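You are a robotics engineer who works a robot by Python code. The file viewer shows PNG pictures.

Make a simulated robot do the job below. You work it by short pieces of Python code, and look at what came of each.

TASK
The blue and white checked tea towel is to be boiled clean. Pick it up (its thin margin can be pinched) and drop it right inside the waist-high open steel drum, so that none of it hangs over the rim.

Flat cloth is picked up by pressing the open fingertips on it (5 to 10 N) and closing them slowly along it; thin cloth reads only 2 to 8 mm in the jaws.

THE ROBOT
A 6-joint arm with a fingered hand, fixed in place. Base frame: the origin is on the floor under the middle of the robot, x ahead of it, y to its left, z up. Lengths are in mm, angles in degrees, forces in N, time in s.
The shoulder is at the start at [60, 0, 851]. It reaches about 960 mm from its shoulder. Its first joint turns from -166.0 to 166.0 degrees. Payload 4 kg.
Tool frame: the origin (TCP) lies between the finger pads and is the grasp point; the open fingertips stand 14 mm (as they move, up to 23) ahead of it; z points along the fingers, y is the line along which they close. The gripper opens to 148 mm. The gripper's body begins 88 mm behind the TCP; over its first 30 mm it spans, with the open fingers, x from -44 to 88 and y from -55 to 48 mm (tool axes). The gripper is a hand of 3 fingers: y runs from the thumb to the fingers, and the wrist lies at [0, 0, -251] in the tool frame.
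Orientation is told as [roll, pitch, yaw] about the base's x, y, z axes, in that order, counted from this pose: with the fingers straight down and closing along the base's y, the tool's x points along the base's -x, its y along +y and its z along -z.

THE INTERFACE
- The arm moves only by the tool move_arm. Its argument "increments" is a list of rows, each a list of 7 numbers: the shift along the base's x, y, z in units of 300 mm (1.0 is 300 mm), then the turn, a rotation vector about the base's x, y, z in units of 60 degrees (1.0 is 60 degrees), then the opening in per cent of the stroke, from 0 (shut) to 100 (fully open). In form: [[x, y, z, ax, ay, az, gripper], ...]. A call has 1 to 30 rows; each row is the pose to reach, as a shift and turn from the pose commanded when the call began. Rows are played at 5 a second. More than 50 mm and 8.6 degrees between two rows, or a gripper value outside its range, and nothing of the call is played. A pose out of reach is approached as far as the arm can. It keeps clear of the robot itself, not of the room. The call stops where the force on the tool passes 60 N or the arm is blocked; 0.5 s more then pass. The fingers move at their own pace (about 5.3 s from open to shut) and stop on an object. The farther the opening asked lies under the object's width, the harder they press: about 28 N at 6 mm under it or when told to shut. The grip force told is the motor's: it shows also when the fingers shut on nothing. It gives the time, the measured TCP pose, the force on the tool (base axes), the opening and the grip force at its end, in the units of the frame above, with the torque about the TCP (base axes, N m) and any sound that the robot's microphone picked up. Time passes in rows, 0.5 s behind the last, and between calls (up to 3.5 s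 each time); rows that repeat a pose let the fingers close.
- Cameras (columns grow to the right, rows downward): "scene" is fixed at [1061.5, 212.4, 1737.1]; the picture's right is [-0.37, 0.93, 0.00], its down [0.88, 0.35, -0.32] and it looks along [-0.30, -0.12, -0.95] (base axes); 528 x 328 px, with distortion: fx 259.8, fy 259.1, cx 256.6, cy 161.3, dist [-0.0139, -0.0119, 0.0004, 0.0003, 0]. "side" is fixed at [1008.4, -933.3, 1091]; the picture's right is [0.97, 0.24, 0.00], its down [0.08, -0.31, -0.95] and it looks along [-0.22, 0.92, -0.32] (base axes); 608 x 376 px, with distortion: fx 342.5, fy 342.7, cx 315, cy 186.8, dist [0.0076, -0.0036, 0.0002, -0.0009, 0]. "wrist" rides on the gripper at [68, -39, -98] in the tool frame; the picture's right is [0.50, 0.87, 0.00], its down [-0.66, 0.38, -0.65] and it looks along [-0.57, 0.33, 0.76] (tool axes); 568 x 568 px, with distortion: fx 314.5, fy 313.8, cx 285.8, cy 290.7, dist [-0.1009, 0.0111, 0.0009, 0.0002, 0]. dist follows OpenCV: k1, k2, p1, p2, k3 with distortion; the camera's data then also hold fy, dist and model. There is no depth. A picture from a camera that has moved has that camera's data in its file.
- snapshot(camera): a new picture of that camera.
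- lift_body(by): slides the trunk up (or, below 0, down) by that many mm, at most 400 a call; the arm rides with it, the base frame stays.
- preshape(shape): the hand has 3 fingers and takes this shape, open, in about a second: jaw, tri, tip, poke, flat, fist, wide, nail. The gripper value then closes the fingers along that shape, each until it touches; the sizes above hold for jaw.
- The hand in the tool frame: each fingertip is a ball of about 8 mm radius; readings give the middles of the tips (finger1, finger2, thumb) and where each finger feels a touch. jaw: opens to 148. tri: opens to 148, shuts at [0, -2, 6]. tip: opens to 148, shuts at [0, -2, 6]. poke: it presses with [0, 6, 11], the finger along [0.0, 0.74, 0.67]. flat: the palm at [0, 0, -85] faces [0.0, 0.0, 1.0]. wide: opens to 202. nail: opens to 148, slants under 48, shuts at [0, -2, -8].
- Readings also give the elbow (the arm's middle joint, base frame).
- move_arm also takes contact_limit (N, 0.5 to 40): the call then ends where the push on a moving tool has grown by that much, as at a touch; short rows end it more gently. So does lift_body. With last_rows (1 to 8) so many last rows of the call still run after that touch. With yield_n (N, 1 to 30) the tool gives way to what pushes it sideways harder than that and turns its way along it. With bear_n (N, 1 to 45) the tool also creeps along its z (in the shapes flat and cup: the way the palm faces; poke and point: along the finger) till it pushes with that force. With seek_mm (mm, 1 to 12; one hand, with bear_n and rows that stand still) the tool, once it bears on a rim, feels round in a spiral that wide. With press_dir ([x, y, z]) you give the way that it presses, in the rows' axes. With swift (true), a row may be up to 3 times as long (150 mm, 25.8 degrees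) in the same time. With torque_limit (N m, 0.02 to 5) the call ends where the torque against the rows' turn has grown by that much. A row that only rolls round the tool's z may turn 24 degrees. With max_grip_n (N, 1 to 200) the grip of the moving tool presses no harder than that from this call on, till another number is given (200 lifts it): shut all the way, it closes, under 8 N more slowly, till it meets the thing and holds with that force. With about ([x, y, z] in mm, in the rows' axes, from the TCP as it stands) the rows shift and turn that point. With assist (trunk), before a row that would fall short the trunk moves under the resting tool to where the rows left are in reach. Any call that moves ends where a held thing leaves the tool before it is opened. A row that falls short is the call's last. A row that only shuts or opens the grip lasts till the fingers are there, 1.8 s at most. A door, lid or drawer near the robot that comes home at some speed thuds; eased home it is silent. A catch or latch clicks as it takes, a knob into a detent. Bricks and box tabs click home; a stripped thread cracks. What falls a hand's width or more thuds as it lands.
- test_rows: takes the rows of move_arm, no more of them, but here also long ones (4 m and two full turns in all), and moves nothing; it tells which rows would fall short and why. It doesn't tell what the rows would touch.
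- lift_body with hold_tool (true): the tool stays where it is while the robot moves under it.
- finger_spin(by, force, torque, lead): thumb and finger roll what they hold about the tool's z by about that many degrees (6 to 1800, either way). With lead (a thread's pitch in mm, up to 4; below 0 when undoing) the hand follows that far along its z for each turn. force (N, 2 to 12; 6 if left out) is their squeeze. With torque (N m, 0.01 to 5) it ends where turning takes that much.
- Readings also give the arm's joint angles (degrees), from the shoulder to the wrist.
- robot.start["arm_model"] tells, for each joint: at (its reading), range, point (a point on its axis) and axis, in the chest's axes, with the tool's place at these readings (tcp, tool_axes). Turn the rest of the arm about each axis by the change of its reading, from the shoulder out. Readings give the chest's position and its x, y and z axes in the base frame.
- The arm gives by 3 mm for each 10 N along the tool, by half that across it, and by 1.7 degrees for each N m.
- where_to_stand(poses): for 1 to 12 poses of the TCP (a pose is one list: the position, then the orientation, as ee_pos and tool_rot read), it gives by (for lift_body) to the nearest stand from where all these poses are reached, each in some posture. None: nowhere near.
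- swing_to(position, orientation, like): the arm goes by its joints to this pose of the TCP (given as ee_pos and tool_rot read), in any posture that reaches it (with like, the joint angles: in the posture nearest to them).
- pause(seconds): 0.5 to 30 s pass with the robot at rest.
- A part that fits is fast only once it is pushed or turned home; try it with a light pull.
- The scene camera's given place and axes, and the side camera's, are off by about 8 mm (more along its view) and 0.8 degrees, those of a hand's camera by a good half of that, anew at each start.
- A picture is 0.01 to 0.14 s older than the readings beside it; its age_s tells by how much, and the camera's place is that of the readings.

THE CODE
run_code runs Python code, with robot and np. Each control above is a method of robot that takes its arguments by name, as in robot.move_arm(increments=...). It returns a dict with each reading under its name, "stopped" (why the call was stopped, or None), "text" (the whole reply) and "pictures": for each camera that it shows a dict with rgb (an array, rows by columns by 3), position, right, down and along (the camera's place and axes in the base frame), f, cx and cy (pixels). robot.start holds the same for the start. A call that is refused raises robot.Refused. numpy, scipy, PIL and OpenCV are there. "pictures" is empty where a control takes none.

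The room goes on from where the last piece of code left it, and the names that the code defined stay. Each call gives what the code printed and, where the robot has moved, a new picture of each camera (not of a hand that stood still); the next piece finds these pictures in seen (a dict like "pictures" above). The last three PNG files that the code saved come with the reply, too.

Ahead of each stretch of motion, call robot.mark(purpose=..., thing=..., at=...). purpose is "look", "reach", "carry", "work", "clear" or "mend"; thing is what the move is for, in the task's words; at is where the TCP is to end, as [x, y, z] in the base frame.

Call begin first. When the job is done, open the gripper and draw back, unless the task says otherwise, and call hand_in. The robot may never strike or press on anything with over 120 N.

Request:
begin()

```text
The code runs in /workdir/runs/start0.
time_s: 0.0
ee_pos: [393.5, 140.5, 1111.5]
tool_rot: [0.0, 0.0, 0.0]
contact_force: [0.3, -0.5, -0.1]
wrist_torque: [0.01, 0.04, 0.0]
finger_gap: 147.9
gripper_force: 0.1
shape: jaw
fingertips: [[70.3, 41.3, 5.8], [-70.4, 41.1, 5.8], [0.5, -82.4, 5.7]]
joint angles: [-22.7, 5.1, 0.0, 68.5, -50.5, 135.2, -117.8]
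elbow: [129.2, 26.2, 1237.2]
trunk travel left (down, up): [-282.0, 308.0]
chest position: [0.0, 0.4, 850.5]
chest axes: [[1.0, 0.0004, 0.0], [-0.0004, 1.0, -0.0006], [0.0, 0.0006, 1.0]]
at 0 s; pictures: scene, wrist, side
```

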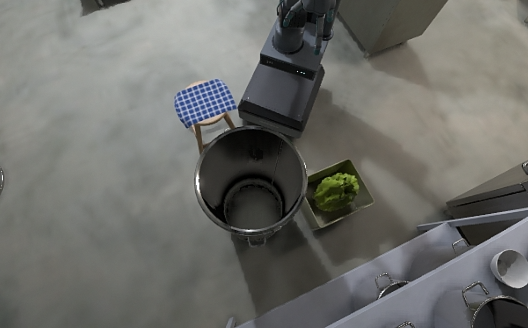

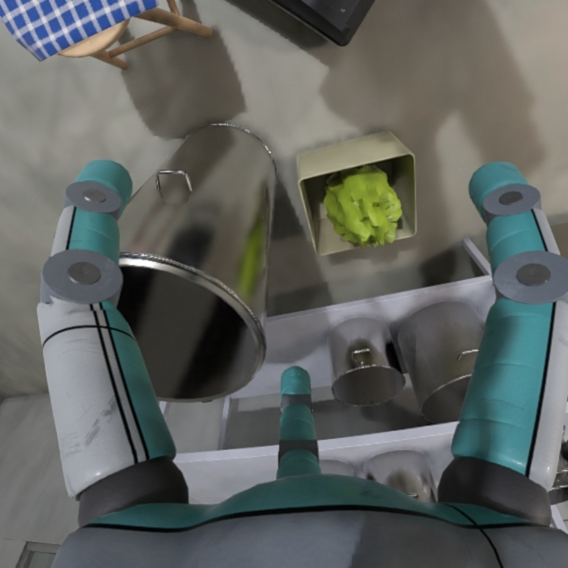

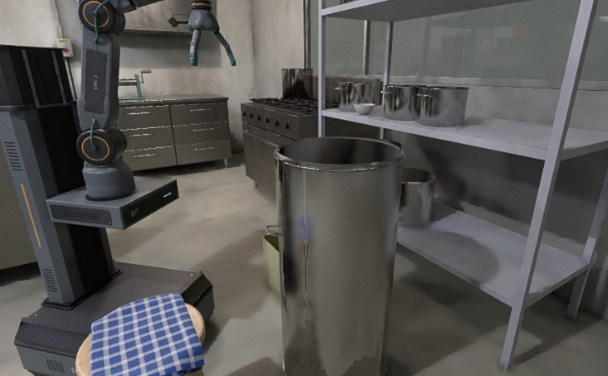

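```python
import cv2
from PIL import Image
S=robot.start
print(S.keys())
print(S['arm_model'])
P=S['pictures']
for k,p in P.items():
    print(k,{a:b for a,b in p.items() if a!='rgb'})
def crop(p,box,s,name):
    im=Image.fromarray(np.asarray(p['rgb']).astype('uint8')).crop(box)
    im=im.resize((im.width*s,im.height*s),Image.BICUBIC); im.save(name)
crop(P['scene'],(160,60,330,260),5,'a.png')
crop(P['side'],(60,270,240,376),6,'b.png')
crop(P['wrist'],(0,0,240,140),4,'c.png')
```

```text
dict_keys(['stopped', 'text', 'time_s', 'ee_pos', 'tool_rot', 'contact_force', 'wrist_torque', 'finger_gap', 'gripper_force', 'shape', 'fingertips', 'joint angles', 'elbow', 'trunk travel left (down, up)', 'chest position', 'chest axes', 'pictures', 'arm_model'])
{'at': [-22.72, 5.12, 0.0, 68.46, -50.54, 135.25, -117.8], 'range': [[-164.0, 164.0], [-84.0, 118.0], [0.0, 0.0], [2.0, 147.0], [-164.0, 164.0], [-164.0, 164.0], [-172.0, 172.0]], 'point': [[60.0, -0.4, -165.5], [60.0, -0.5, 0.5], [69.7, 3.5, 117.7], [126.8, 27.2, 387.7], [205.3, 60.1, 452.1], [393.0, 138.6, 512.1], [393.0, 138.6, 442.1]], 'axis': [[0.0, 0.0006, -1.0], [-0.3862, 0.9224, 0.0006], [0.0, 0.0, 0.0], [-0.3862, 0.9224, 0.0006], [0.8848, 0.3702, 0.2829], [0.4044, 0.7662, -0.4995], [0.0003, 0.0008, -1.0]], 'slides': [False, False, False, False, False, False, False], 'tcp': [393.0, 138.8, 261.4], 'tool_axes': [[-1.0, 0.0004, -0.0003], [0.0004, 1.0, 0.0008], [0.0003, 0.0008, -1.0]]}
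scene {'position': array([1061.5,  212.4, 1737.1]), 'right': array([-0.3707,  0.9288,  0.    ]), 'down': array([ 0.88  ,  0.3512, -0.3199]), 'along': array([-0.2971, -0.1186, -0.9475]), 'f': 259.8, 'cx': 256.6, 'cy': 161.3, 'fy': 259.1, 'dist': array([-0.0139, -0.0119,  0.0004,  0.0003,  0.    ]), 'model': 'radial', 'age_s': 0.079}
wrist {'position': array([ 325.7,  100.2, 1210.5]), 'right': array([-0.4991,  0.8665, -0.0017]), 'down': array([0.6552, 0.3786, 0.6537]), 'along': array([ 0.5671,  0.3252, -0.7567]), 'f': 314.5, 'cx': 285.8, 'cy': 290.7, 'fy': 313.8, 'dist': array([-0.1009,  0.0111,  0.0009,  0.0002,  0.    ]), 'model': 'radial', 'age_s': 0.043}
side {'position': array([1008.4, -933.3, 1091. ]), 'right': array([0.9716, 0.2366, 0.    ]), 'down': array([ 0.0765, -0.314 , -0.9463]), 'along': array([-0.2239,  0.9195, -0.3232]), 'f': 342.5, 'cx': 315.0, 'cy': 186.8, 'fy': 342.7, 'dist': array([ 0.0076, -0.0036,  0.0002, -0.0009,  0.    ]), 'model': 'radial', 'age_s': 0.054}
at 0 s; pictures: a.png, b.png, c.png
```

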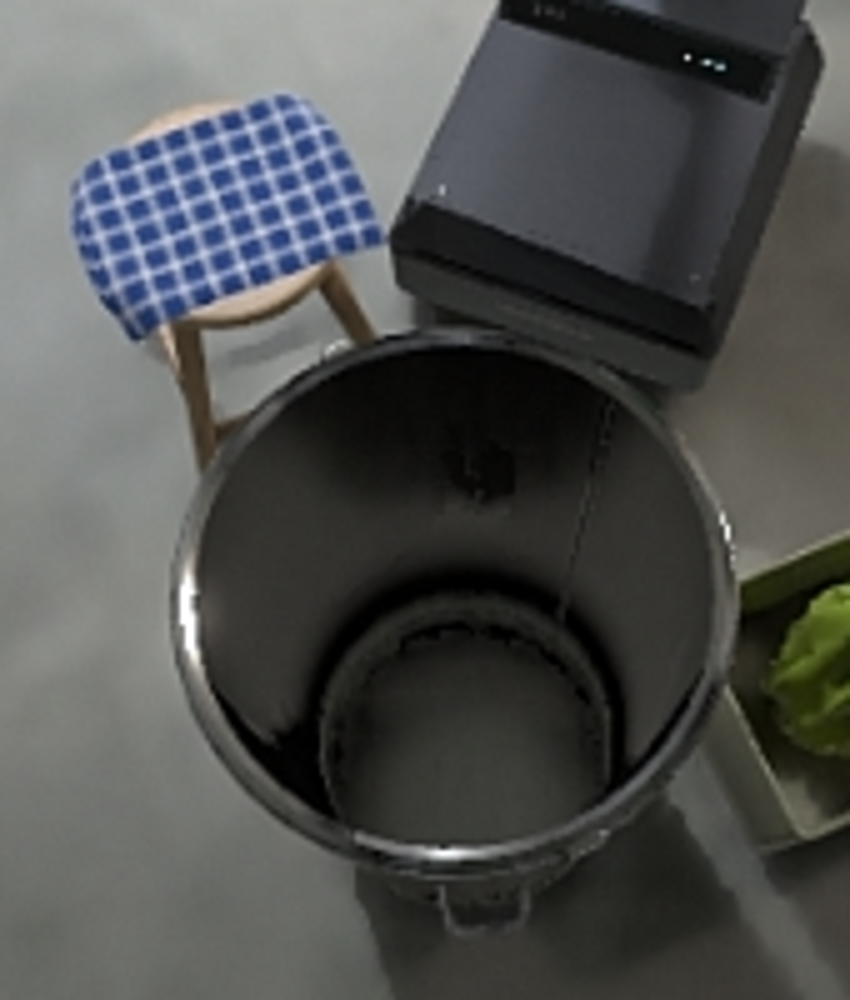

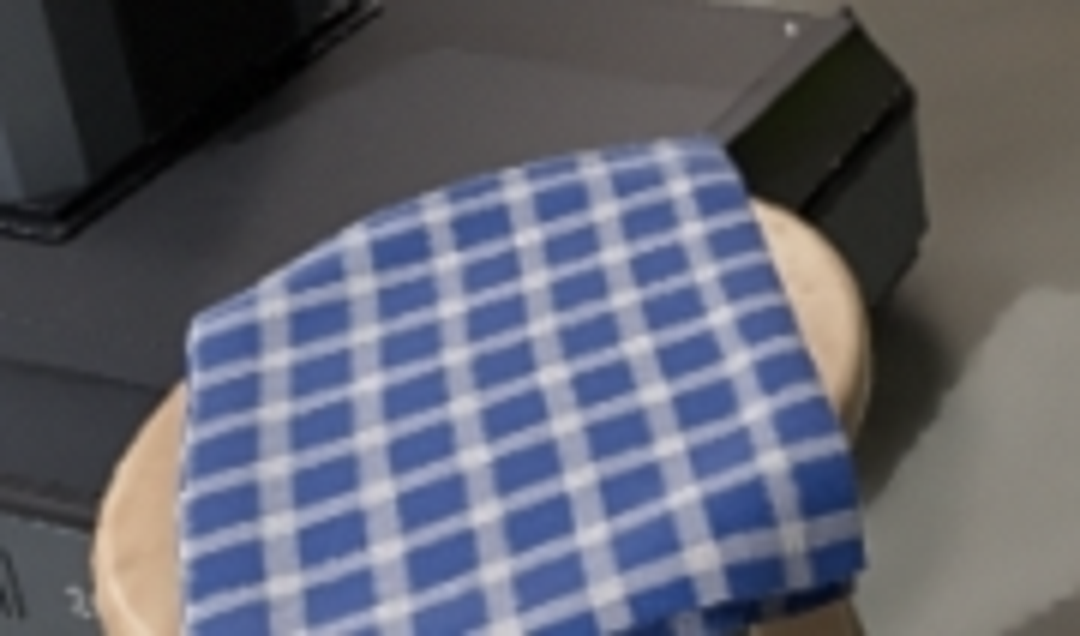

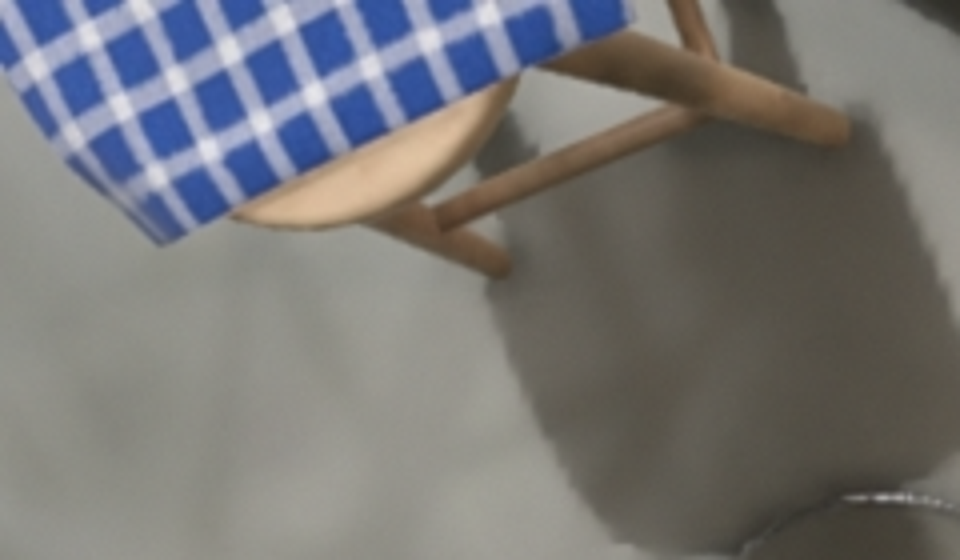

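```python
from scipy.optimize import least_squares
def KD(p): return np.array([[p['f'],0,p['cx']],[0,p['fy'],p['cy']],[0,0,1.]]),np.array(p['dist'],float)
def ray(p,u,v):
    K,D=KD(p); x,y=cv2.undistortPoints(np.array([[[u,v]]],float),K,D)[0,0]
    d=x*np.array(p['right'])+y*np.array(p['down'])+np.array(p['along']); return np.array(p['position'],float),d/np.linalg.norm(d)
def onz(p,u,v,z):
    o,d=ray(p,u,v); return o+d*(z-o[2])/d[2]
def proj(p,X):
    X=np.atleast_2d(X).astype(float); K,D=KD(p); Rm=np.array([p['right'],p['down'],p['along']])
    c=(X-np.array(p['position']))@Rm.T
    return cv2.projectPoints(c,np.zeros(3),np.zeros(3),K,D)[0][:,0]
def tri(obs):
    A=np.zeros((3,3));b=np.zeros(3);rs=[ray(*o) for o in obs]
    for o,d in rs:
        M=np.eye(3)-np.outer(d,d);A+=M;b+=M@o
    X=np.linalg.solve(A,b); return X,[np.linalg.norm(np.cross(X-o,d)) for o,d in rs]
np.set_printoptions(precision=1,suppress=True)
sc=lambda x,y:(P['scene'],160+(x+.5)/5-.5,60+(y+.5)/5-.5)
sd=lambda x,y:(P['side'],60+(x+.5)/6-.5,270+(y+.5)/6-.5)
wr=lambda x,y:(P['wrist'],(x+.5)/4-.5,(y+.5)/4-.5)
print('corner near right',tri([sc(135,340),sd(862,570),wr(162,246)]))
print('corner far right',tri([sc(386,240),wr(634,22)]))
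print('edge/seat',tri([sc(335,260),sd(752,198),wr(522,70)]))
print('edge/seat',tri([sc(170,322),sd(850,440),wr(230,215)]))
print('edge/seat',tri([sc(245,100),sd(186,380)]))
crop(P['side'],(260,120,420,200),6,'a.png')
crop(P['scene'],(168,72,243,135),12,'b.png')
crop(P['wrist'],(100,230,290,420),5,'c.png')
```

```text
corner near right (array([ 606. , -377.7,  424.9]), [np.float64(11.39882710068226), np.float64(6.442829899340195), np.float64(11.983364720681623)])
corner far right (array([ 393.2, -164.6,  427.9]), [np.float64(12.22310319153709), np.float64(12.223103191537124)])
edge/seat (array([ 439.4, -204.3,  441.2]), [np.float64(12.60228560436988), np.float64(3.1166980633165906), np.float64(11.91184829529792)])
edge/seat (array([ 574.7, -337.8,  441.5]), [np.float64(18.070313053068155), np.float64(6.474976274064083), np.float64(16.321981102922884)])
edge/seat (array([ 301. , -390.3,  468.2]), [np.float64(0.8581447059926615), np.float64(0.8581447059926891)])
at 0 s; pictures: a.png, b.png, c.png
```

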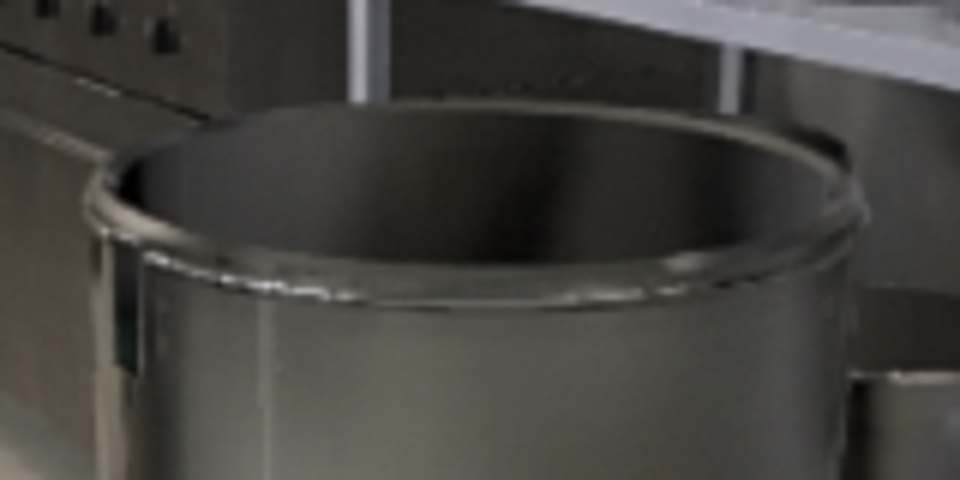

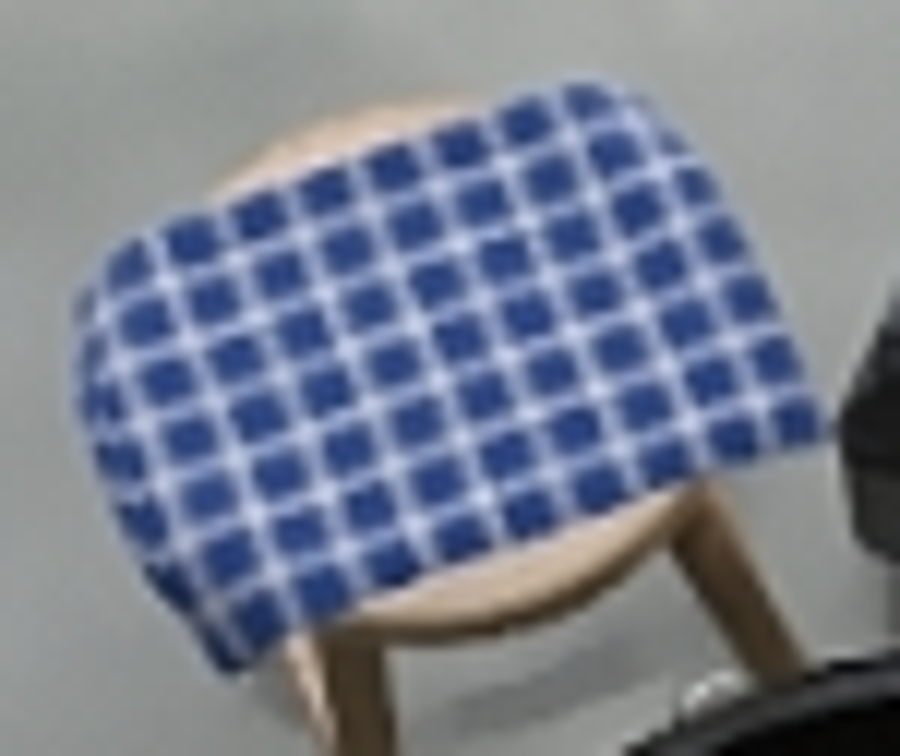

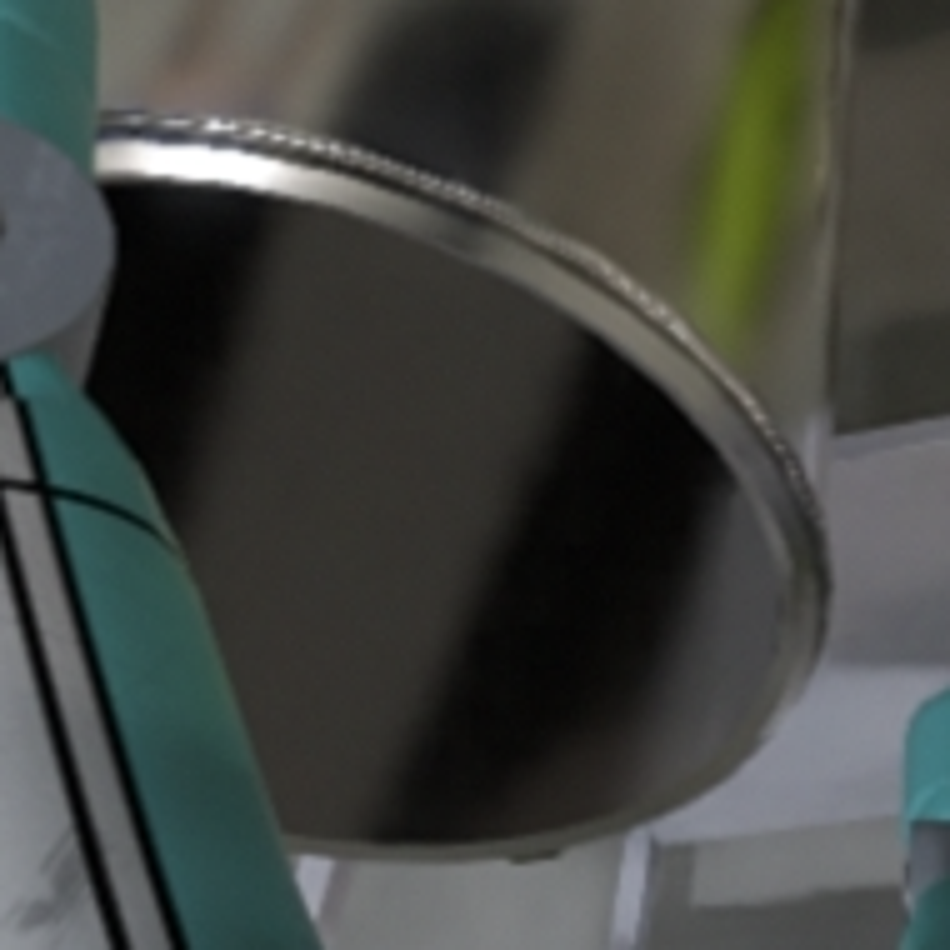

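```python
def mk(cam,x0,y0,s): return lambda x,y:(P[cam],x0+(x+.5)/s-.5,y0+(y+.5)/s-.5)
sd2=mk('side',260,120,6); sc2=mk('scene',168,72,12); wr2=mk('wrist',100,230,5)
def fitc(obs,x0):
    def res(q):
        t=np.linspace(0,2*np.pi,1440); C=np.c_[q[0]+q[3]*np.cos(t),q[1]+q[3]*np.sin(t),np.full_like(t,q[2])]
        out=[]
        cache={}
        for p,u,v in obs:
            if id(p) not in cache: cache[id(p)]=proj(p,C).astype(np.float32)
            out.append(cv2.pointPolygonTest(cache[id(p)],(float(u),float(v)),True))
        return np.array(out)
    r=least_squares(res,x0,diff_step=1e-3); return r.x,r.fun
inner=[sc(200,600),sc(460,345),sc(712,600),sc(450,843),sc(270,425),sc(640,425),sc(640,765),sc(275,775),
 sd2(118,185),sd2(470,112),sd2(835,190),sd2(480,262),sd2(250,245),sd2(700,250),
 wr2(150,183),wr2(400,232),wr2(600,340),wr2(740,490),wr2(780,620),wr2(660,790),wr2(400,840)]
print(fitc(inner,[800,50,900,170]))
print(fitc(inner[:14],[800,50,900,170]))
print(fitc(inner[8:],[800,50,900,170]))
seat=[sc2(220,192),sc2(320,122),sc2(440,95),sc2(400,622),sc2(540,597),sc2(660,510),sd(95,570),sd(130,450),sd(180,385),sd(790,212),sd(855,310),sd(850,400),wr(300,222),wr(400,190),wr(480,125)]
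print(fitc(seat,[440,-360,450,160]))
print(fitc(seat[:12],[440,-360,450,160]))
for z in (440,455,470):
    print(z,[onz(*sc2(*c),z) for c in [(230,675),(835,435),(600,80),(90,280),(445,365)]])
    print('  side',[onz(*sd(*c),z) for c in [(186,380),(182,630),(752,198),(850,440)]])
```

```text
(array([832.7, 109.7, 853. , 184.9]), array([-1.6,  1.6,  4. , -0.5, -0.2,  4.3,  2.3, -2.4, -0.9, -0.5,  0.4,
        2.2,  1.3,  2. ,  1.1, -0.7, -1. , -1.6, -2.7, -0.5,  1.9]))
(array([838. , 101.5, 857.6, 181.1]), array([ 0.3,  0.9,  0.4, -1.1,  0.9,  1.7, -0.4, -1.1, -2.7,  0.1,  1.3,
        1. , -0.2,  1. ]))
(array([828.1, 114.4, 854.5, 182.6]), array([-0.6,  0.1, -1.4,  0.9,  0.2,  0.4,  0.4, -0.3,  0.2,  0.3, -0.6,
        0.3,  1.6]))
(array([ 416.5, -346.4,  443.5,  148. ]), array([-1.6, -0.8,  0.5, -0.3,  1.4,  3.6,  0.1,  0.4,  0.3,  0.8,  2.9,
        1.2, -1.9, -0.7, -2.1]))
(array([ 425.4, -358.2,  454.1,  142.9]), array([ 0.2,  0.3,  0.6, -1. , -0.4,  0.7, -0.2, -0. , -0.2, -0.7,  1. ,
       -0.2]))
440 [array([ 616. , -380.9,  440. ]), array([ 397.5, -171.6,  440. ]), array([ 256.6, -358.1,  440. ]), array([ 451.8, -539.3,  440. ]), array([ 431.2, -359.4,  440. ])]
  side [array([ 267.7, -365.5,  440. ]), array([ 374.6, -472.6,  440. ]), array([ 434.5, -199.1,  440. ]), array([ 566.9, -329.4,  440. ])]
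455 [array([ 621.1, -374. ,  455. ]), array([ 405.2, -167.1,  455. ]), array([ 265.9, -351.5,  455. ]), array([ 458.8, -530.6,  455. ]), array([ 438.5, -352.8,  455. ])]
  side [array([ 284.7, -378.6,  455. ]), array([ 389.2, -483.2,  455. ]), array([ 447.8, -216. ,  455. ]), array([ 577.1, -343.3,  455. ])]
470 [array([ 626.3, -367.1,  470. ]), array([ 412.8, -162.7,  470. ]), array([ 275.2, -344.9,  470. ]), array([ 465.9, -521.9,  470. ]), array([ 445.8, -346.2,  470. ])]
  side [array([ 301.8, -391.7,  470. ]), array([ 403.8, -493.8,  470. ]), array([ 461. , -232.9,  470. ]), array([ 587.3, -357.2,  470. ])]
at 0 s; pictures: none, as the robot has not moved
```

```python
from scipy.spatial.transform import Rotation as Rot, Slerp
AM=S['arm_model']; R0=np.diag([-1.,1,-1])
def Rt(rpy): return Rot.from_euler('xyz',rpy,degrees=True)
def fk(q,chz=850.5):
    T=np.eye(4)
    for i in range(7):
        a=np.array(AM['axis'][i]); 
        if np.linalg.norm(a)<.1: continue
        a=a/np.linalg.norm(a); p=np.array(AM['point'][i]); Rm=Rot.from_rotvec(a*np.radians(q[i]-AM['at'][i])).as_matrix()
        M=np.eye(4);M[:3,:3]=Rm;M[:3,3]=p-Rm@p;T=T@M
    return T[:3,:3]@np.array(AM['tcp'])+T[:3,3]+[0,0,chz], Rot.from_matrix(T[:3,:3])
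idx=[0,1,3,4,5,6]
def ik(p,R,q0,chz=850.5):
    def full(x): q=np.zeros(7);q[idx]=x;return q
    def res(x):
        a,b=fk(full(x),chz); return np.r_[a-p,300*(b*R.inv()).as_rotvec()]
    r=least_squares(res,np.array(q0)[idx]); return full(r.x),np.linalg.norm(r.fun)
def ease(n,a=0.25):
    t=(np.arange(n)+.5)/n; v=np.minimum(1,np.minimum(t,1-t)/a); v=np.sin(v*np.pi/2); return np.cumsum(v)/v.sum()
def rows_from(p0,Rs0,ps,Rs,gs):
    return [list(map(float,np.r_[(np.array(p)-p0)/300,(R*Rs0.inv()).as_rotvec(degrees=True)/60,g])) for p,R,g in zip(ps,Rs,gs)]
def cyl(p): d=np.array(p[:2])-[60,0]; return np.array([np.hypot(*d),np.arctan2(d[1],d[0]),p[2]])
def uncyl(c): return np.array([60+c[0]*np.cos(c[1]),c[0]*np.sin(c[1]),c[2]])
p0=np.array(S['ee_pos']);Rs0=Rt(S['tool_rot'])
pre=np.array([423,-353,590.])
s=ease(24)
ps=[uncyl(cyl(p0)+(cyl(pre)-cyl(p0))*np.array([1-(1-t)**1.3,1-(1-t)**1.3,t**1.4])) for t in s]
Rs=[Rt([0,0,-134*t]) for t in s]
q=S['joint angles']
for p,R in zip(ps,Rs):
    q,e=ik(p,R,q); print(p,q,round(e,1))
print(np.linalg.norm(np.diff([p0]+ps,axis=0),axis=1))
rowsA=rows_from(p0,Rs0,ps,Rs,[100]*24)
print(robot.test_rows(increments=rowsA)['text'])
q,e=ik([423,-353,465],Rs[-1],q);print(q,e)
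az=np.arctan2(108,772)
for z,tilt in [(1150,35),(1150,40),(1200,40),(900,22),(880,25)]:
    R=Rot.from_rotvec(np.radians(tilt)*np.array([np.sin(az),-np.cos(az),0]))*Rt([0,0,-82])
    print(z,tilt,R.as_euler('xyz',degrees=True),R.apply([0,0,-1]),ik([832,108,z],R,q,1150))
```

```text
code4:28: RuntimeWarning: invalid value encountered in scalar power
  ps=[uncyl(cyl(p0)+(cyl(pre)-cyl(p0))*np.array([1-(1-t)**1.3,1-(1-t)**1.3,t**1.4])) for t in s]
[ 396.1  137.6 1111. ] [ -22.4    5.4    0.    68.2  -50.4  135.1 -117.2] 0.0
[ 403.4  128.9 1108.3] [ -20.7    5.8    0.    68.3  -49.9  134.3 -115.7] 0.0
[ 414.4  114.6 1102. ] [ -18.     6.3    0.    68.9  -48.6  132.4 -112.9] 0.0
[ 427.8   95.  1091.5] [ -14.6    6.9    0.    70.2  -46.4  129.1 -108.8] 0.0
[ 441.8   71.1 1076.8] [ -10.6    7.5    0.    72.3  -43.7  124.7 -103.7] 0.0
[ 454.9   44.2 1058.7] [ -6.5   8.1   0.   74.9 -40.7 119.7 -98.1] 0.0
[ 465.9   16.1 1038.4] [ -2.4   8.8   0.   77.8 -37.8 114.4 -92.5] 0.0
[ 474.7  -12.7 1016.4] [  1.7   9.6   0.   80.7 -35.  108.9 -86.9] 0.0
[481.3 -42.1 992.8] [  5.6  10.6   0.   83.7 -32.4 103.4 -81.4] 0.0
[485.7 -71.7 967.8] [  9.5  11.9   0.   86.6 -29.9  97.9 -75.9] 0.0
[ 488.  -101.3  941.4] [ 13.2  13.3   0.   89.4 -27.5  92.3 -70.5] 0.0
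[ 488.2 -130.7  913.9] [ 16.9  15.    0.   92.  -25.3  86.7 -65.1] 0.0
[ 486.4 -159.6  885.2] [ 20.4  17.    0.   94.4 -23.2  81.1 -59.8] 0.0
[ 482.9 -187.8  855.4] [ 23.9  19.3   0.   96.6 -21.2  75.5 -54.4] 0.0
[ 477.7 -215.   824.6] [ 27.2  21.9   0.   98.5 -19.3  70.  -49. ] 0.0
[ 471.1 -241.1  792.8] [ 30.3  24.8   0.  100.1 -17.5  64.5 -43.5] 0.0
[ 463.3 -265.8  760.1] [ 33.3  28.    0.  101.3 -15.9  59.1 -38. ] 0.0
[ 454.7 -288.9  726.5] [ 36.1  31.5   0.  102.2 -14.3  53.9 -32.5] 0.0
[ 445.6 -309.8  692.3] [ 38.7  35.3   0.  102.7 -12.9  48.9 -26.8] 0.0
[ 437.1 -327.3  659.7] [ 40.9  39.    0.  102.7 -11.6  44.4 -21.4] 0.0
[ 430.3 -340.2  631.2] [ 42.5  42.3   0.  102.5 -10.6  40.7 -16.6] 0.0
[ 425.7 -348.4  609. ] [ 43.6  45.    0.  102.2  -9.8  38.  -12.7] 0.0
[ 423.5 -352.2  594.8] [ 44.1  46.7   0.  102.   -9.4  36.3 -10.1] 0.0
Traceback (most recent call last):
  File "code4", line 32, in <module>
    q,e=ik(p,R,q); print(p,q,round(e,1))
        ~~^^^^^^^
  File "code4", line 18, in ik
    r=least_squares(res,np.array(q0)[idx]); return full(r.x),np.linalg.norm(r.fun)
ValueError: Residuals are not finite in the initial point.
at 0 s; pictures: none, as the robot has not moved
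```

```python
def ease(n,a=0.25):
    t=(np.arange(n)+.5)/n; v=np.minimum(1,np.minimum(t,1-t)/a); v=np.sin(v*np.pi/2); return np.clip(np.cumsum(v)/v.sum(),0,1)
s=ease(24)
ps=[uncyl(cyl(p0)+(cyl(pre)-cyl(p0))*np.array([1-(1-t)**1.3,1-(1-t)**1.3,t**1.4])) for t in s]
Rs=[Rt([0,0,-134*t]) for t in s]
print(np.linalg.norm(np.diff([p0]+ps,axis=0),axis=1))
rowsA=rows_from(p0,Rs0,ps,Rs,[100]*24)
print(robot.test_rows(increments=rowsA)['text'])
q,e=ik([423,-353,465],Rs[-1],q);print(q,e)
az=np.arctan2(108,772)
for z,tilt in [(1150,35),(1150,40),(1200,40),(900,22),(880,25),(900,35),(900,40)]:
    R=Rot.from_rotvec(np.radians(tilt)*np.array([np.sin(az),-np.cos(az),0]))*Rt([0,0,-82])
    print(z,tilt,R.as_euler('xyz',degrees=True),R.apply([0,0,-1]),ik([832,108,z],R,q,1150))
# robot's shelf corners
print(tri([(P['scene'],260,54),(P['side'],122,207)]),tri([(P['scene'],315,72),(P['side'],176,179)]))
```

```text
[ 3.9 11.7 19.2 26.  31.4 34.9 36.3 37.3 38.2 39.  39.7 40.3 40.8 41.2
 41.5 41.7 41.7 41.7 41.1 37.9 32.1 24.1 14.8  4.9]
every row is in reach
fingertips at the last pose, as now bent (base frame): [[501.0, -332.0, 585.0], [403.0, -434.0, 585.0], [364.0, -297.0, 585.0]]
[44.2 62.7  0.  97.7 -5.8 22.6 -5.7] 5.380415349798671e-11
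1150 35 [ 35.  -0. -82.] [ 0.6  0.1 -0.8] (array([ -8. ,  49.4,   0. ,  51.5, -13.6,  51.3, -13.4]), np.float64(5.232863778193693e-13))
1150 40 [ 40.  -0. -82.] [ 0.6  0.1 -0.8] (array([ -8. ,  46.1,   0. ,  60.6, -10.1,  38.6,  -9.8]), np.float64(5.016602934402727e-13))
1200 40 [ 40.  -0. -82.] [ 0.6  0.1 -0.8] (array([ -8. ,  45.1,   0. ,  53.4, -12.8,  48.2, -12.5]), np.float64(1.3139713462208135e-13))
900 22 [ 22.  -0. -82.] [ 0.4  0.1 -0.9] (array([ -8. ,  73.2,   0. ,  41.5, -13.4,  50.5, -13.2]), np.float64(2.3718444986274217e-12))
880 25 [ 25.  -0. -82.] [ 0.4  0.1 -0.9] (array([ -8. ,  72.5,   0. ,  47.9, -10.5,  40.1, -10.2]), np.float64(4.909272464399797e-13))
900 35 [ 35.  -0. -82.] [ 0.6  0.1 -0.8] (array([-8. , 65.7,  0. , 64.4, -4.6, 17.1, -4. ]), np.float64(3.1172219629931664e-13))
900 40 [ 40.  -0. -82.] [ 0.6  0.1 -0.8] (array([-8. , 64.6,  0. , 70.2, -2.3,  6. , -0.6]), np.float64(4.88917744232963e-13))
(array([ 196.5, -114.9,  686. ]), [np.float64(3.0036422749537026), np.float64(3.0036422749537848)]) (array([192.5, 171.3, 686.3]), [np.float64(7.422539619673819), np.float64(7.422539619673819)])
at 0 s; pictures: scene, wrist, side
```

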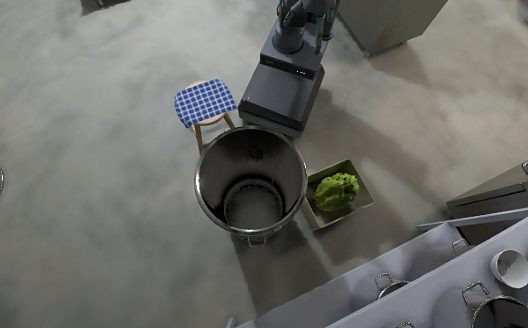

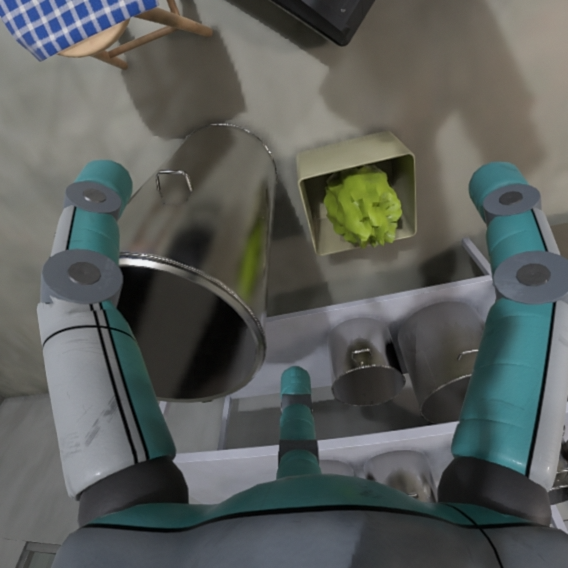

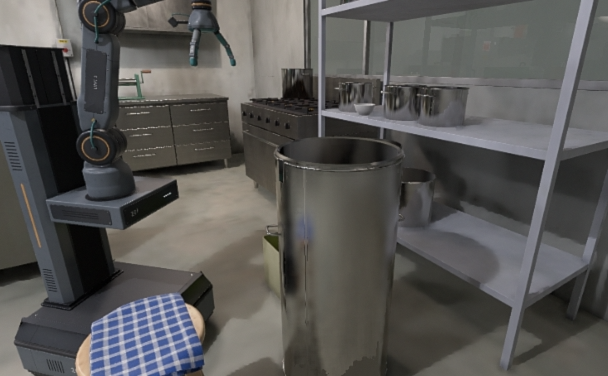

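```python
robot.mark(purpose="reach",thing="blue and white checked tea towel",at=[423,-353,465])
r=robot.move_arm(increments=rowsA)
print(r['text'])
cp,cR=np.array(ps[-1]),Rs[-1]
```

```text
time_s: 6.0
ee_pos: [422.3, -354.9, 591.6]
tool_rot: [-0.2, 0.1, -133.9]
contact_force: [0.1, -0.2, 0.7]
wrist_torque: [0.02, 0.02, 0.01]
finger_gap: 147.9
gripper_force: 0.0
shape: jaw
fingertips: [[70.3, 41.3, 5.8], [-70.4, 41.1, 5.8], [0.5, -82.4, 5.7]]
joint angles: [44.3, 47.3, 0.0, 101.5, -9.1, 36.4, -9.9]
elbow: [287.3, -218.2, 1090.6]
joints allow a turn about the tool's z of: [180.0, -160.0]
trunk travel left (down, up): [-282.0, 308.0]
chest position: [0.9, -0.9, 851.4]
chest axes: [[1.0, 0.0, -0.0004], [0.0, 1.0, 0.0004], [0.0004, -0.0004, 1.0]]
at 6 s; pictures: scene, wrist, side
```

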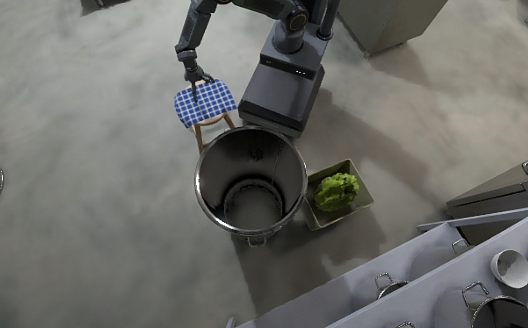

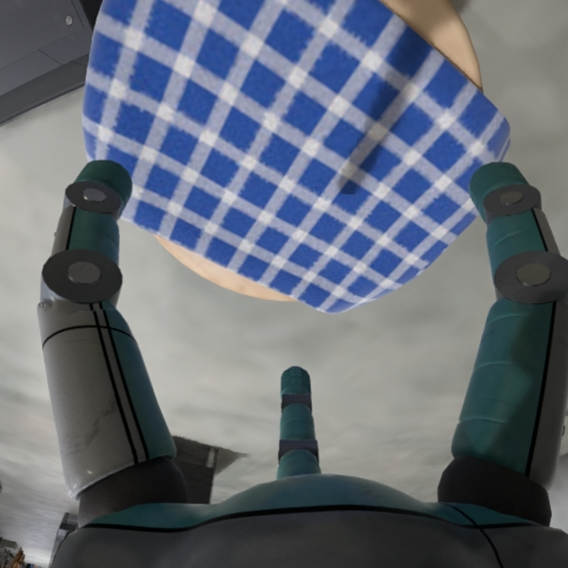

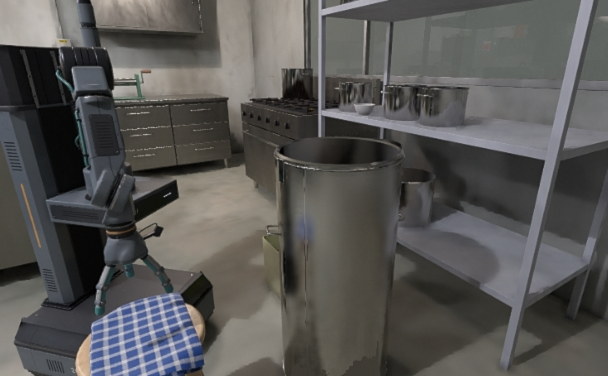

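```python
W=seen['wrist']
print(tri([(W,481,89),sd(850,440),wr(230,215)]))
print(tri([(W,481,89),sd(850,440)]))
print(tri([(W,155,236),sd(186,380)]))
def ortho(p,z,x0=200,y0=-580,n=460):
    xs,ys=np.meshgrid(np.arange(n)+x0,y0+n-np.arange(n))
    uv=proj(p,np.c_[xs.ravel(),ys.ravel(),np.full(n*n,z)]).reshape(n,n,2).astype(np.float32)
    im=cv2.remap(np.asarray(p['rgb']).astype('uint8'),uv[...,0],uv[...,1],cv2.INTER_LINEAR)
    for x,y in [(423,-353),(501,-332),(403,-434),(364,-297)]: cv2.circle(im,(x-x0,y0+n-y),5,(255,0,0),2)
    return im
Image.fromarray(np.vstack([np.hstack([ortho(W,z),ortho(P['side'],z),ortho(P['scene'],z),ortho(P['wrist'],z)]) for z in (450,470)])).save('a.png')
```

```text
(array([ 568.6, -329.1,  438.8]), [np.float64(6.226501722593556), np.float64(2.1024988842624515), np.float64(6.663725775339131)])
(array([ 569. , -333.6,  443.7]), [np.float64(0.870091037363581), np.float64(0.8700910373637593)])
(array([ 296.3, -384.7,  461.2]), [np.float64(3.148600671453595), np.float64(3.14860067145366)])
at 6 s; pictures: a.png
```

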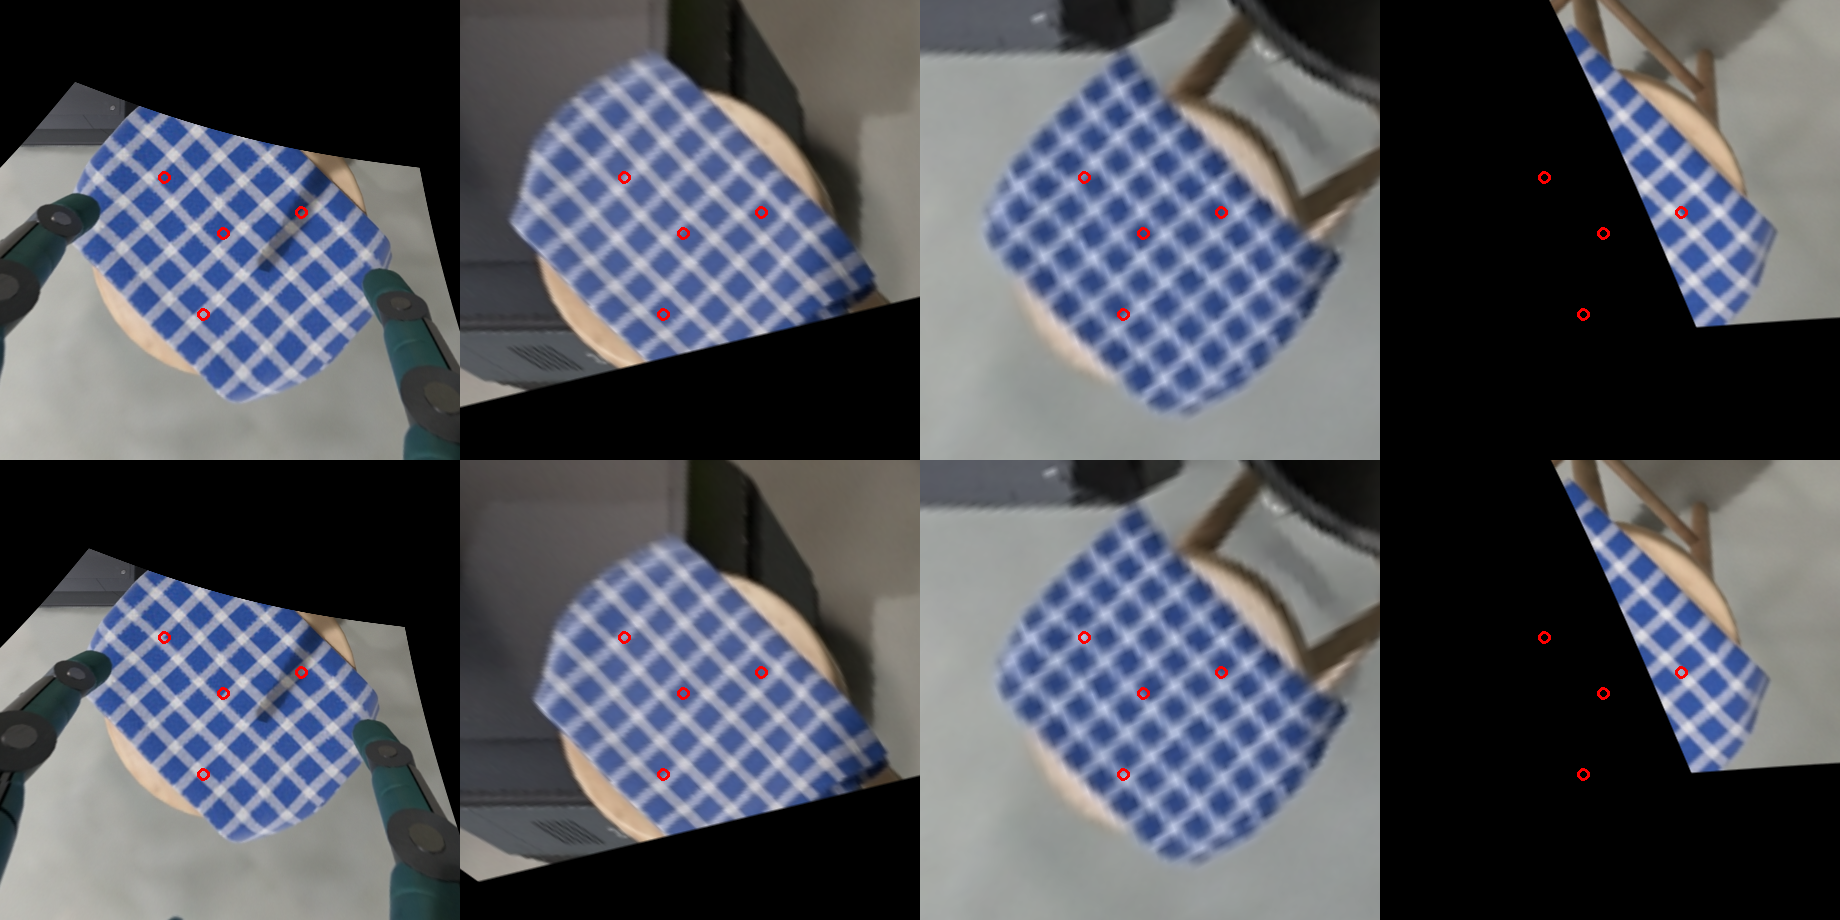

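```python
robot.mark(purpose="reach",thing="blue and white checked tea towel",at=[431,-357,468])
tgt=np.array([431,-357,495.])
s=ease(6,0.4)
r=robot.move_arm(increments=rows_from(cp,cR,[cp+(tgt-cp)*t for t in s],[cR]*6,[100]*6))
print(r['ee_pos'],r['contact_force'],r['stopped'])
if r['stopped'] is None and abs(r['contact_force'][2])<3:
    r=robot.move_arm(increments=[[0,0,-3*(i+1)/300,0,0,0,100] for i in range(16)],contact_limit=4)
print(r['text'])
```

```text
[430.8, -359.4, 495.6] [-0.1, 0.4, -0.3] None
time_s: 10.6
ee_pos: [429.9, -357.9, 466.1]
tool_rot: [-0.1, 0.1, -133.9]
contact_force: [-0.8, -0.5, 2.7]
wrist_torque: [-0.05, -0.01, -0.03]
finger_gap: 147.9
gripper_force: 0.0
shape: jaw
fingertips: [[70.3, 41.3, 5.8], [-70.4, 41.1, 5.8], [0.5, -82.4, 5.7]]
joint angles: [44.0, 63.2, 0.0, 95.5, -6.1, 24.7, -6.5]
elbow: [324.7, -256.8, 994.6]
joints allow a turn about the tool's z of: [180.0, -160.0]
trunk travel left (down, up): [-282.0, 308.0]
chest position: [0.9, -0.9, 851.3]
chest axes: [[1.0, 0.0, -0.0003], [0.0, 1.0, 0.0004], [0.0003, -0.0004, 1.0]]
stopped in row 12: the force on the tool changed by as much as was asked; the commanded pose now lies on the row's line, as far along as the tool got
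at 11 s; pictures: scene, wrist, side
```

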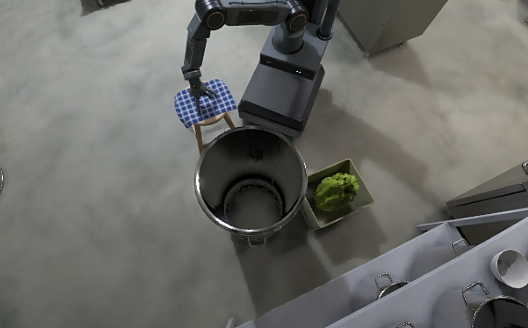

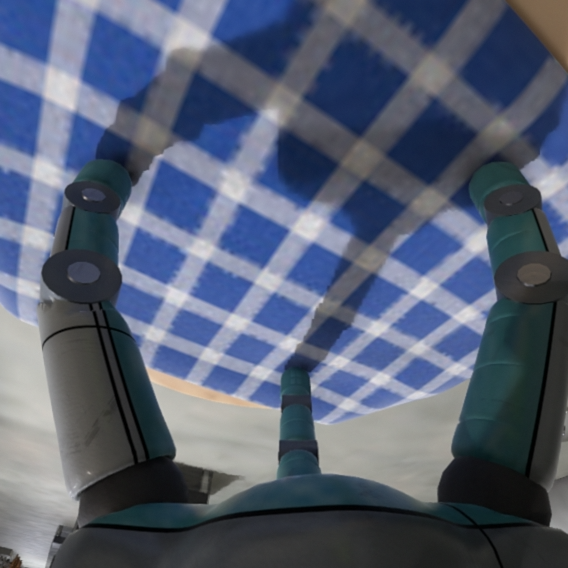

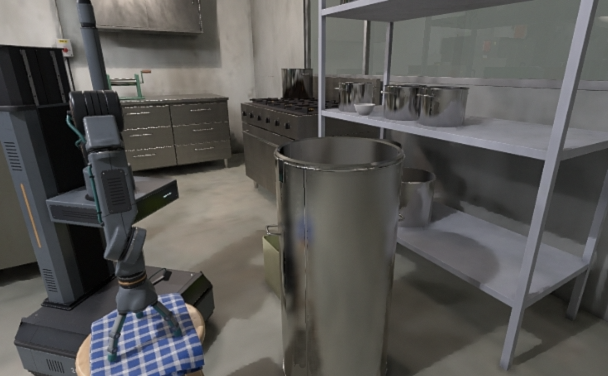

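```python
robot.mark(purpose="work",thing="blue and white checked tea towel",at=[430,-358,467])
gs=[100,100,100]+list(np.linspace(96,0,25))+[0,0]
r=robot.move_arm(increments=[[0,0,0,0,0,0,float(g)] for g in gs],bear_n=7)
print(r['text'])
```

```text
time_s: 25.4
ee_pos: [431.0, -357.5, 464.6]
tool_rot: [-0.2, 0.1, -133.9]
contact_force: [-1.0, 0.0, 7.4]
mean force: [-0.1, 0.07, 5.95]
wrist_torque: [0.04, 0.03, -0.03]
finger_gap: 27.4
gripper_force: 27.8
shape: jaw
fingertips: [[9.8, 6.7, 1.4], [-12.2, 7.1, 1.4], [0.4, -15.5, 1.8]]
joint angles: [44.1, 63.5, 0.0, 95.2, -6.1, 24.9, -6.7]
elbow: [324.3, -257.0, 990.4]
joints allow a turn about the tool's z of: [180.0, -160.0]
trunk travel left (down, up): [-282.0, 308.0]
chest position: [0.7, -0.7, 851.4]
chest axes: [[1.0, 0.0, -0.0001], [0.0, 1.0, 0.0002], [0.0001, -0.0002, 1.0]]
at 25 s; pictures: scene, wrist, side
```

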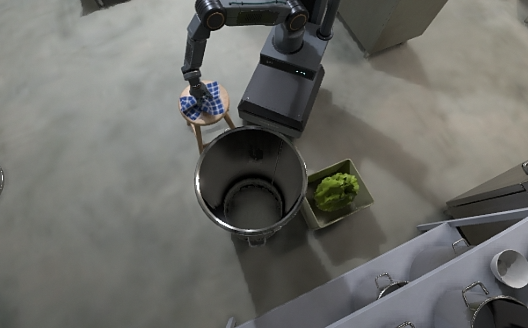

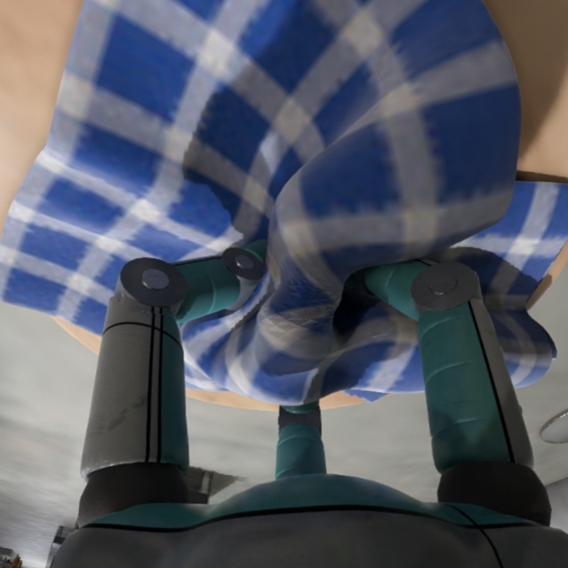

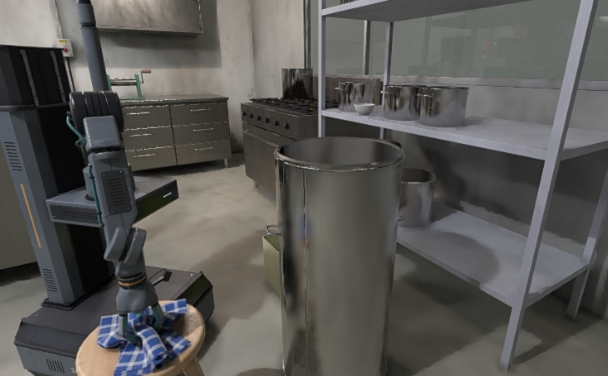

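```python
robot.mark(purpose="carry",thing="blue and white checked tea towel",at=[431,-357,765])
r=robot.lift_body(by=300)
print(r['text'])
```

```text
time_s: 29.8
ee_pos: [431.9, -358.2, 760.9]
tool_rot: [-0.2, 0.1, -133.9]
contact_force: [-0.4, -0.1, -0.5]
wrist_torque: [0.01, -0.04, -0.02]
finger_gap: 27.1
gripper_force: 27.9
shape: jaw
fingertips: [[9.8, 6.7, 1.4], [-10.7, 7.1, 2.4], [0.4, -15.5, 1.8]]
joint angles: [44.1, 63.6, 0.0, 95.2, -6.0, 24.7, -6.7]
elbow: [320.2, -259.4, 1289.0]
trunk travel left (down, up): [-582.0, 8.0]
chest position: [-0.1, -1.5, 1149.7]
chest axes: [[1.0, 0.0, -0.0005], [0.0, 1.0, 0.0005], [0.0005, -0.0005, 1.0]]
at 30 s; pictures: scene, wrist, side
```

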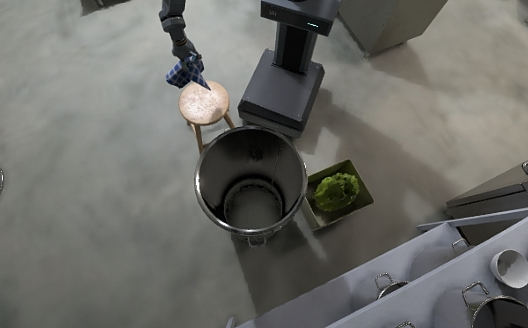

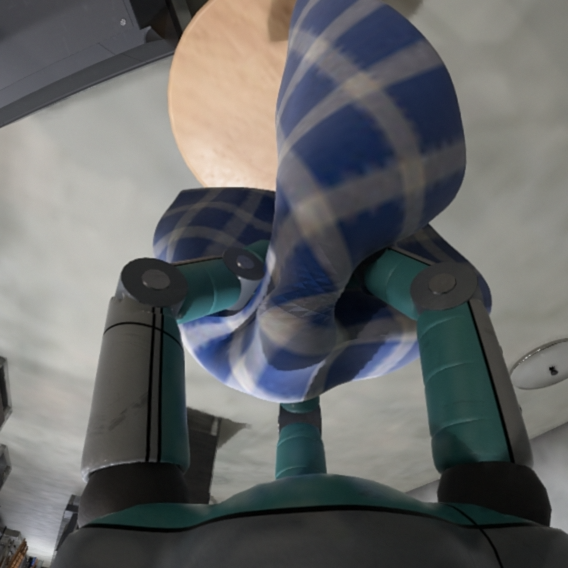

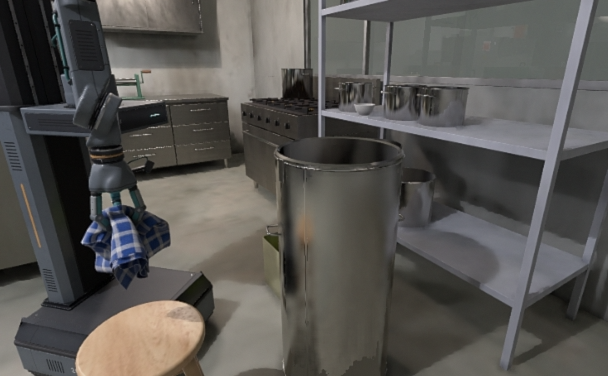

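```python
print('low corner',tri([(seen['side'],126,289),(seen['scene'],211,90)]))
print(proj(seen['side'],[[432,-358,z] for z in (761,700,650,600,570)]))
cp=np.array(r['ee_pos']);cR=Rt([0,0,-134]);q=r['joint angles']
over=np.array([826,108,1085.])
c0,c1=cyl(cp),cyl(over)
# cubic bezier in cylinder coordinates: up first, then round to the drum
B=np.array([c0,[c0[0],c0[1],1090],[c0[0]+90,c0[1]+.45*(c1[1]-c0[1]),1150],c1])
u=np.linspace(0,1,400)[:,None]
C=(1-u)**3*B[0]+3*(1-u)**2*u*B[1]+3*(1-u)*u**2*B[2]+u**3*B[3]
X=np.array([uncyl(c) for c in C]);L=np.r_[0,np.cumsum(np.linalg.norm(np.diff(X,axis=0),axis=1))]
s=ease(28,0.3)
ps=[np.array([np.interp(t*L[-1],L,X[:,k]) for k in range(3)]) for t in s]
Rs=[Rt([30*(cyl(p)[0]-c0[0])/(c1[0]-c0[0]),0,-134+np.degrees(cyl(p)[1]-c0[1])]) for p in ps]
for p,R in zip(ps,Rs):
    q,e=ik(p,R,q,1150); print(p,round(np.hypot(p[0]-832,p[1]-108)-200),q,round(e,1))
rowsB=rows_from(cp,cR,ps,Rs,[0]*28)
print(L[-1],np.linalg.norm(np.diff([cp]+ps,axis=0),axis=1).max())
print(robot.test_rows(increments=rowsB)['text'])
```

```text
low corner (array([ 385.3, -321.2,  553.7]), [np.float64(21.064007616587016), np.float64(21.064007616587155)])
[[124.4 226.2]
 [129.2 250.5]
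 [133.  269.5]
 [136.5 287.8]
 [138.6 298.4]]
[ 431.9 -358.2  764.5] 414 [43.9 63.4  0.  95.3 -6.3 24.6 -6. ] 0.0
[ 432.  -358.1  775.2] 414 [43.9 62.   0.  95.9 -6.5 25.4 -6.2] 0.0
[ 432.6 -357.9  792.7] 414 [43.8 59.8  0.  96.9 -6.9 26.9 -6.6] 0.0
[ 434.1 -357.3  816.2] 412 [43.6 56.9  0.  97.8 -7.5 29.1 -7.1] 0.0
[ 437.2 -356.   845. ] 409 [43.3 53.5  0.  98.6 -8.3 32.  -7.9] 0.0
[ 442.7 -353.6  877.6] 404 [42.7 49.7  0.  98.9 -9.2 35.7 -8.9] 0.0
[ 451.4 -349.8  912.6] 395 [ 41.7  46.    0.   98.5 -10.4  39.9 -10.1] 0.0
[ 464.2 -343.8  948.1] 383 [ 40.3  42.6   0.   97.3 -11.6  44.5 -11.4] 0.0
[ 481.2 -335.4  981.9] 365 [ 38.5  39.9   0.   95.4 -12.9  49.1 -12.6] 0.0
[ 502.3 -324.1 1012.4] 344 [ 36.2  37.8   0.   92.8 -14.1  53.2 -13.8] 0.0
[ 526.8 -309.6 1038.6] 317 [ 33.5  36.6   0.   89.8 -15.1  56.6 -14.9] 0.0
[ 553.7 -291.8 1060. ] 287 [ 30.5  36.    0.   86.6 -15.9  59.2 -15.6] 0.0
[ 581.8 -270.9 1076.6] 254 [ 27.4  36.    0.   83.5 -16.5  60.9 -16.2] 0.0
[ 610.  -247.4 1089. ] 219 [ 24.1  36.5   0.   80.4 -16.8  61.9 -16.5] 0.0
[ 637.5 -221.6 1097.7] 183 [ 20.9  37.3   0.   77.5 -16.9  62.3 -16.6] 0.0
[ 663.9 -193.8 1103.5] 145 [ 17.7  38.3   0.   74.8 -16.9  62.1 -16.5] 0.0
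[ 688.9 -164.4 1106.8] 108 [ 14.6  39.5   0.   72.2 -16.7  61.5 -16.4] 0.0
[ 712.3 -133.5 1108.2] 70 [ 11.5  40.9   0.   69.8 -16.4  60.6 -16.1] 0.0
[ 734.  -101.4 1107.9] 31 [  8.5  42.4   0.   67.4 -16.1  59.5 -15.7] 0.0
[ 753.8  -68.1 1106.3] -7 [  5.5  44.    0.   65.  -15.7  58.2 -15.3] 0.0
[ 771.7  -34.5 1103.6] -45 [  2.7  45.7   0.   62.7 -15.3  56.8 -14.9] 0.0
[ 787.1   -1.7 1100.3] -81 [  0.1  47.4   0.   60.5 -14.9  55.4 -14.5] 0.0
[ 799.7   28.8 1096.6] -114 [ -2.3  49.1   0.   58.4 -14.5  54.1 -14.1] 0.0
[ 809.7   55.7 1092.9] -143 [ -4.3  50.6   0.   56.5 -14.2  53.  -13.7] 0.0
[ 817.1   77.8 1089.7] -166 [ -5.9  51.8   0.   54.9 -13.9  52.1 -13.5] 0.0
[ 822.1   94.4 1087.2] -183 [ -7.1  52.8   0.   53.6 -13.7  51.5 -13.3] 0.0
[ 825.   104.6 1085.6] -192 [ -7.9  53.4   0.   52.8 -13.6  51.1 -13.2] 0.0
[ 826.  108. 1085.] -194 [ -8.1  53.6   0.   52.6 -13.6  51.  -13.1] 0.0
849.3235552321472 38.75738874910198
every row is in reach
fingertips at the last pose, as now bent (base frame): [[829.0, 119.0, 1088.0], [833.0, 98.0, 1088.0], [813.0, 106.0, 1077.0]]
at 30 s; pictures: scene, wrist, side
```

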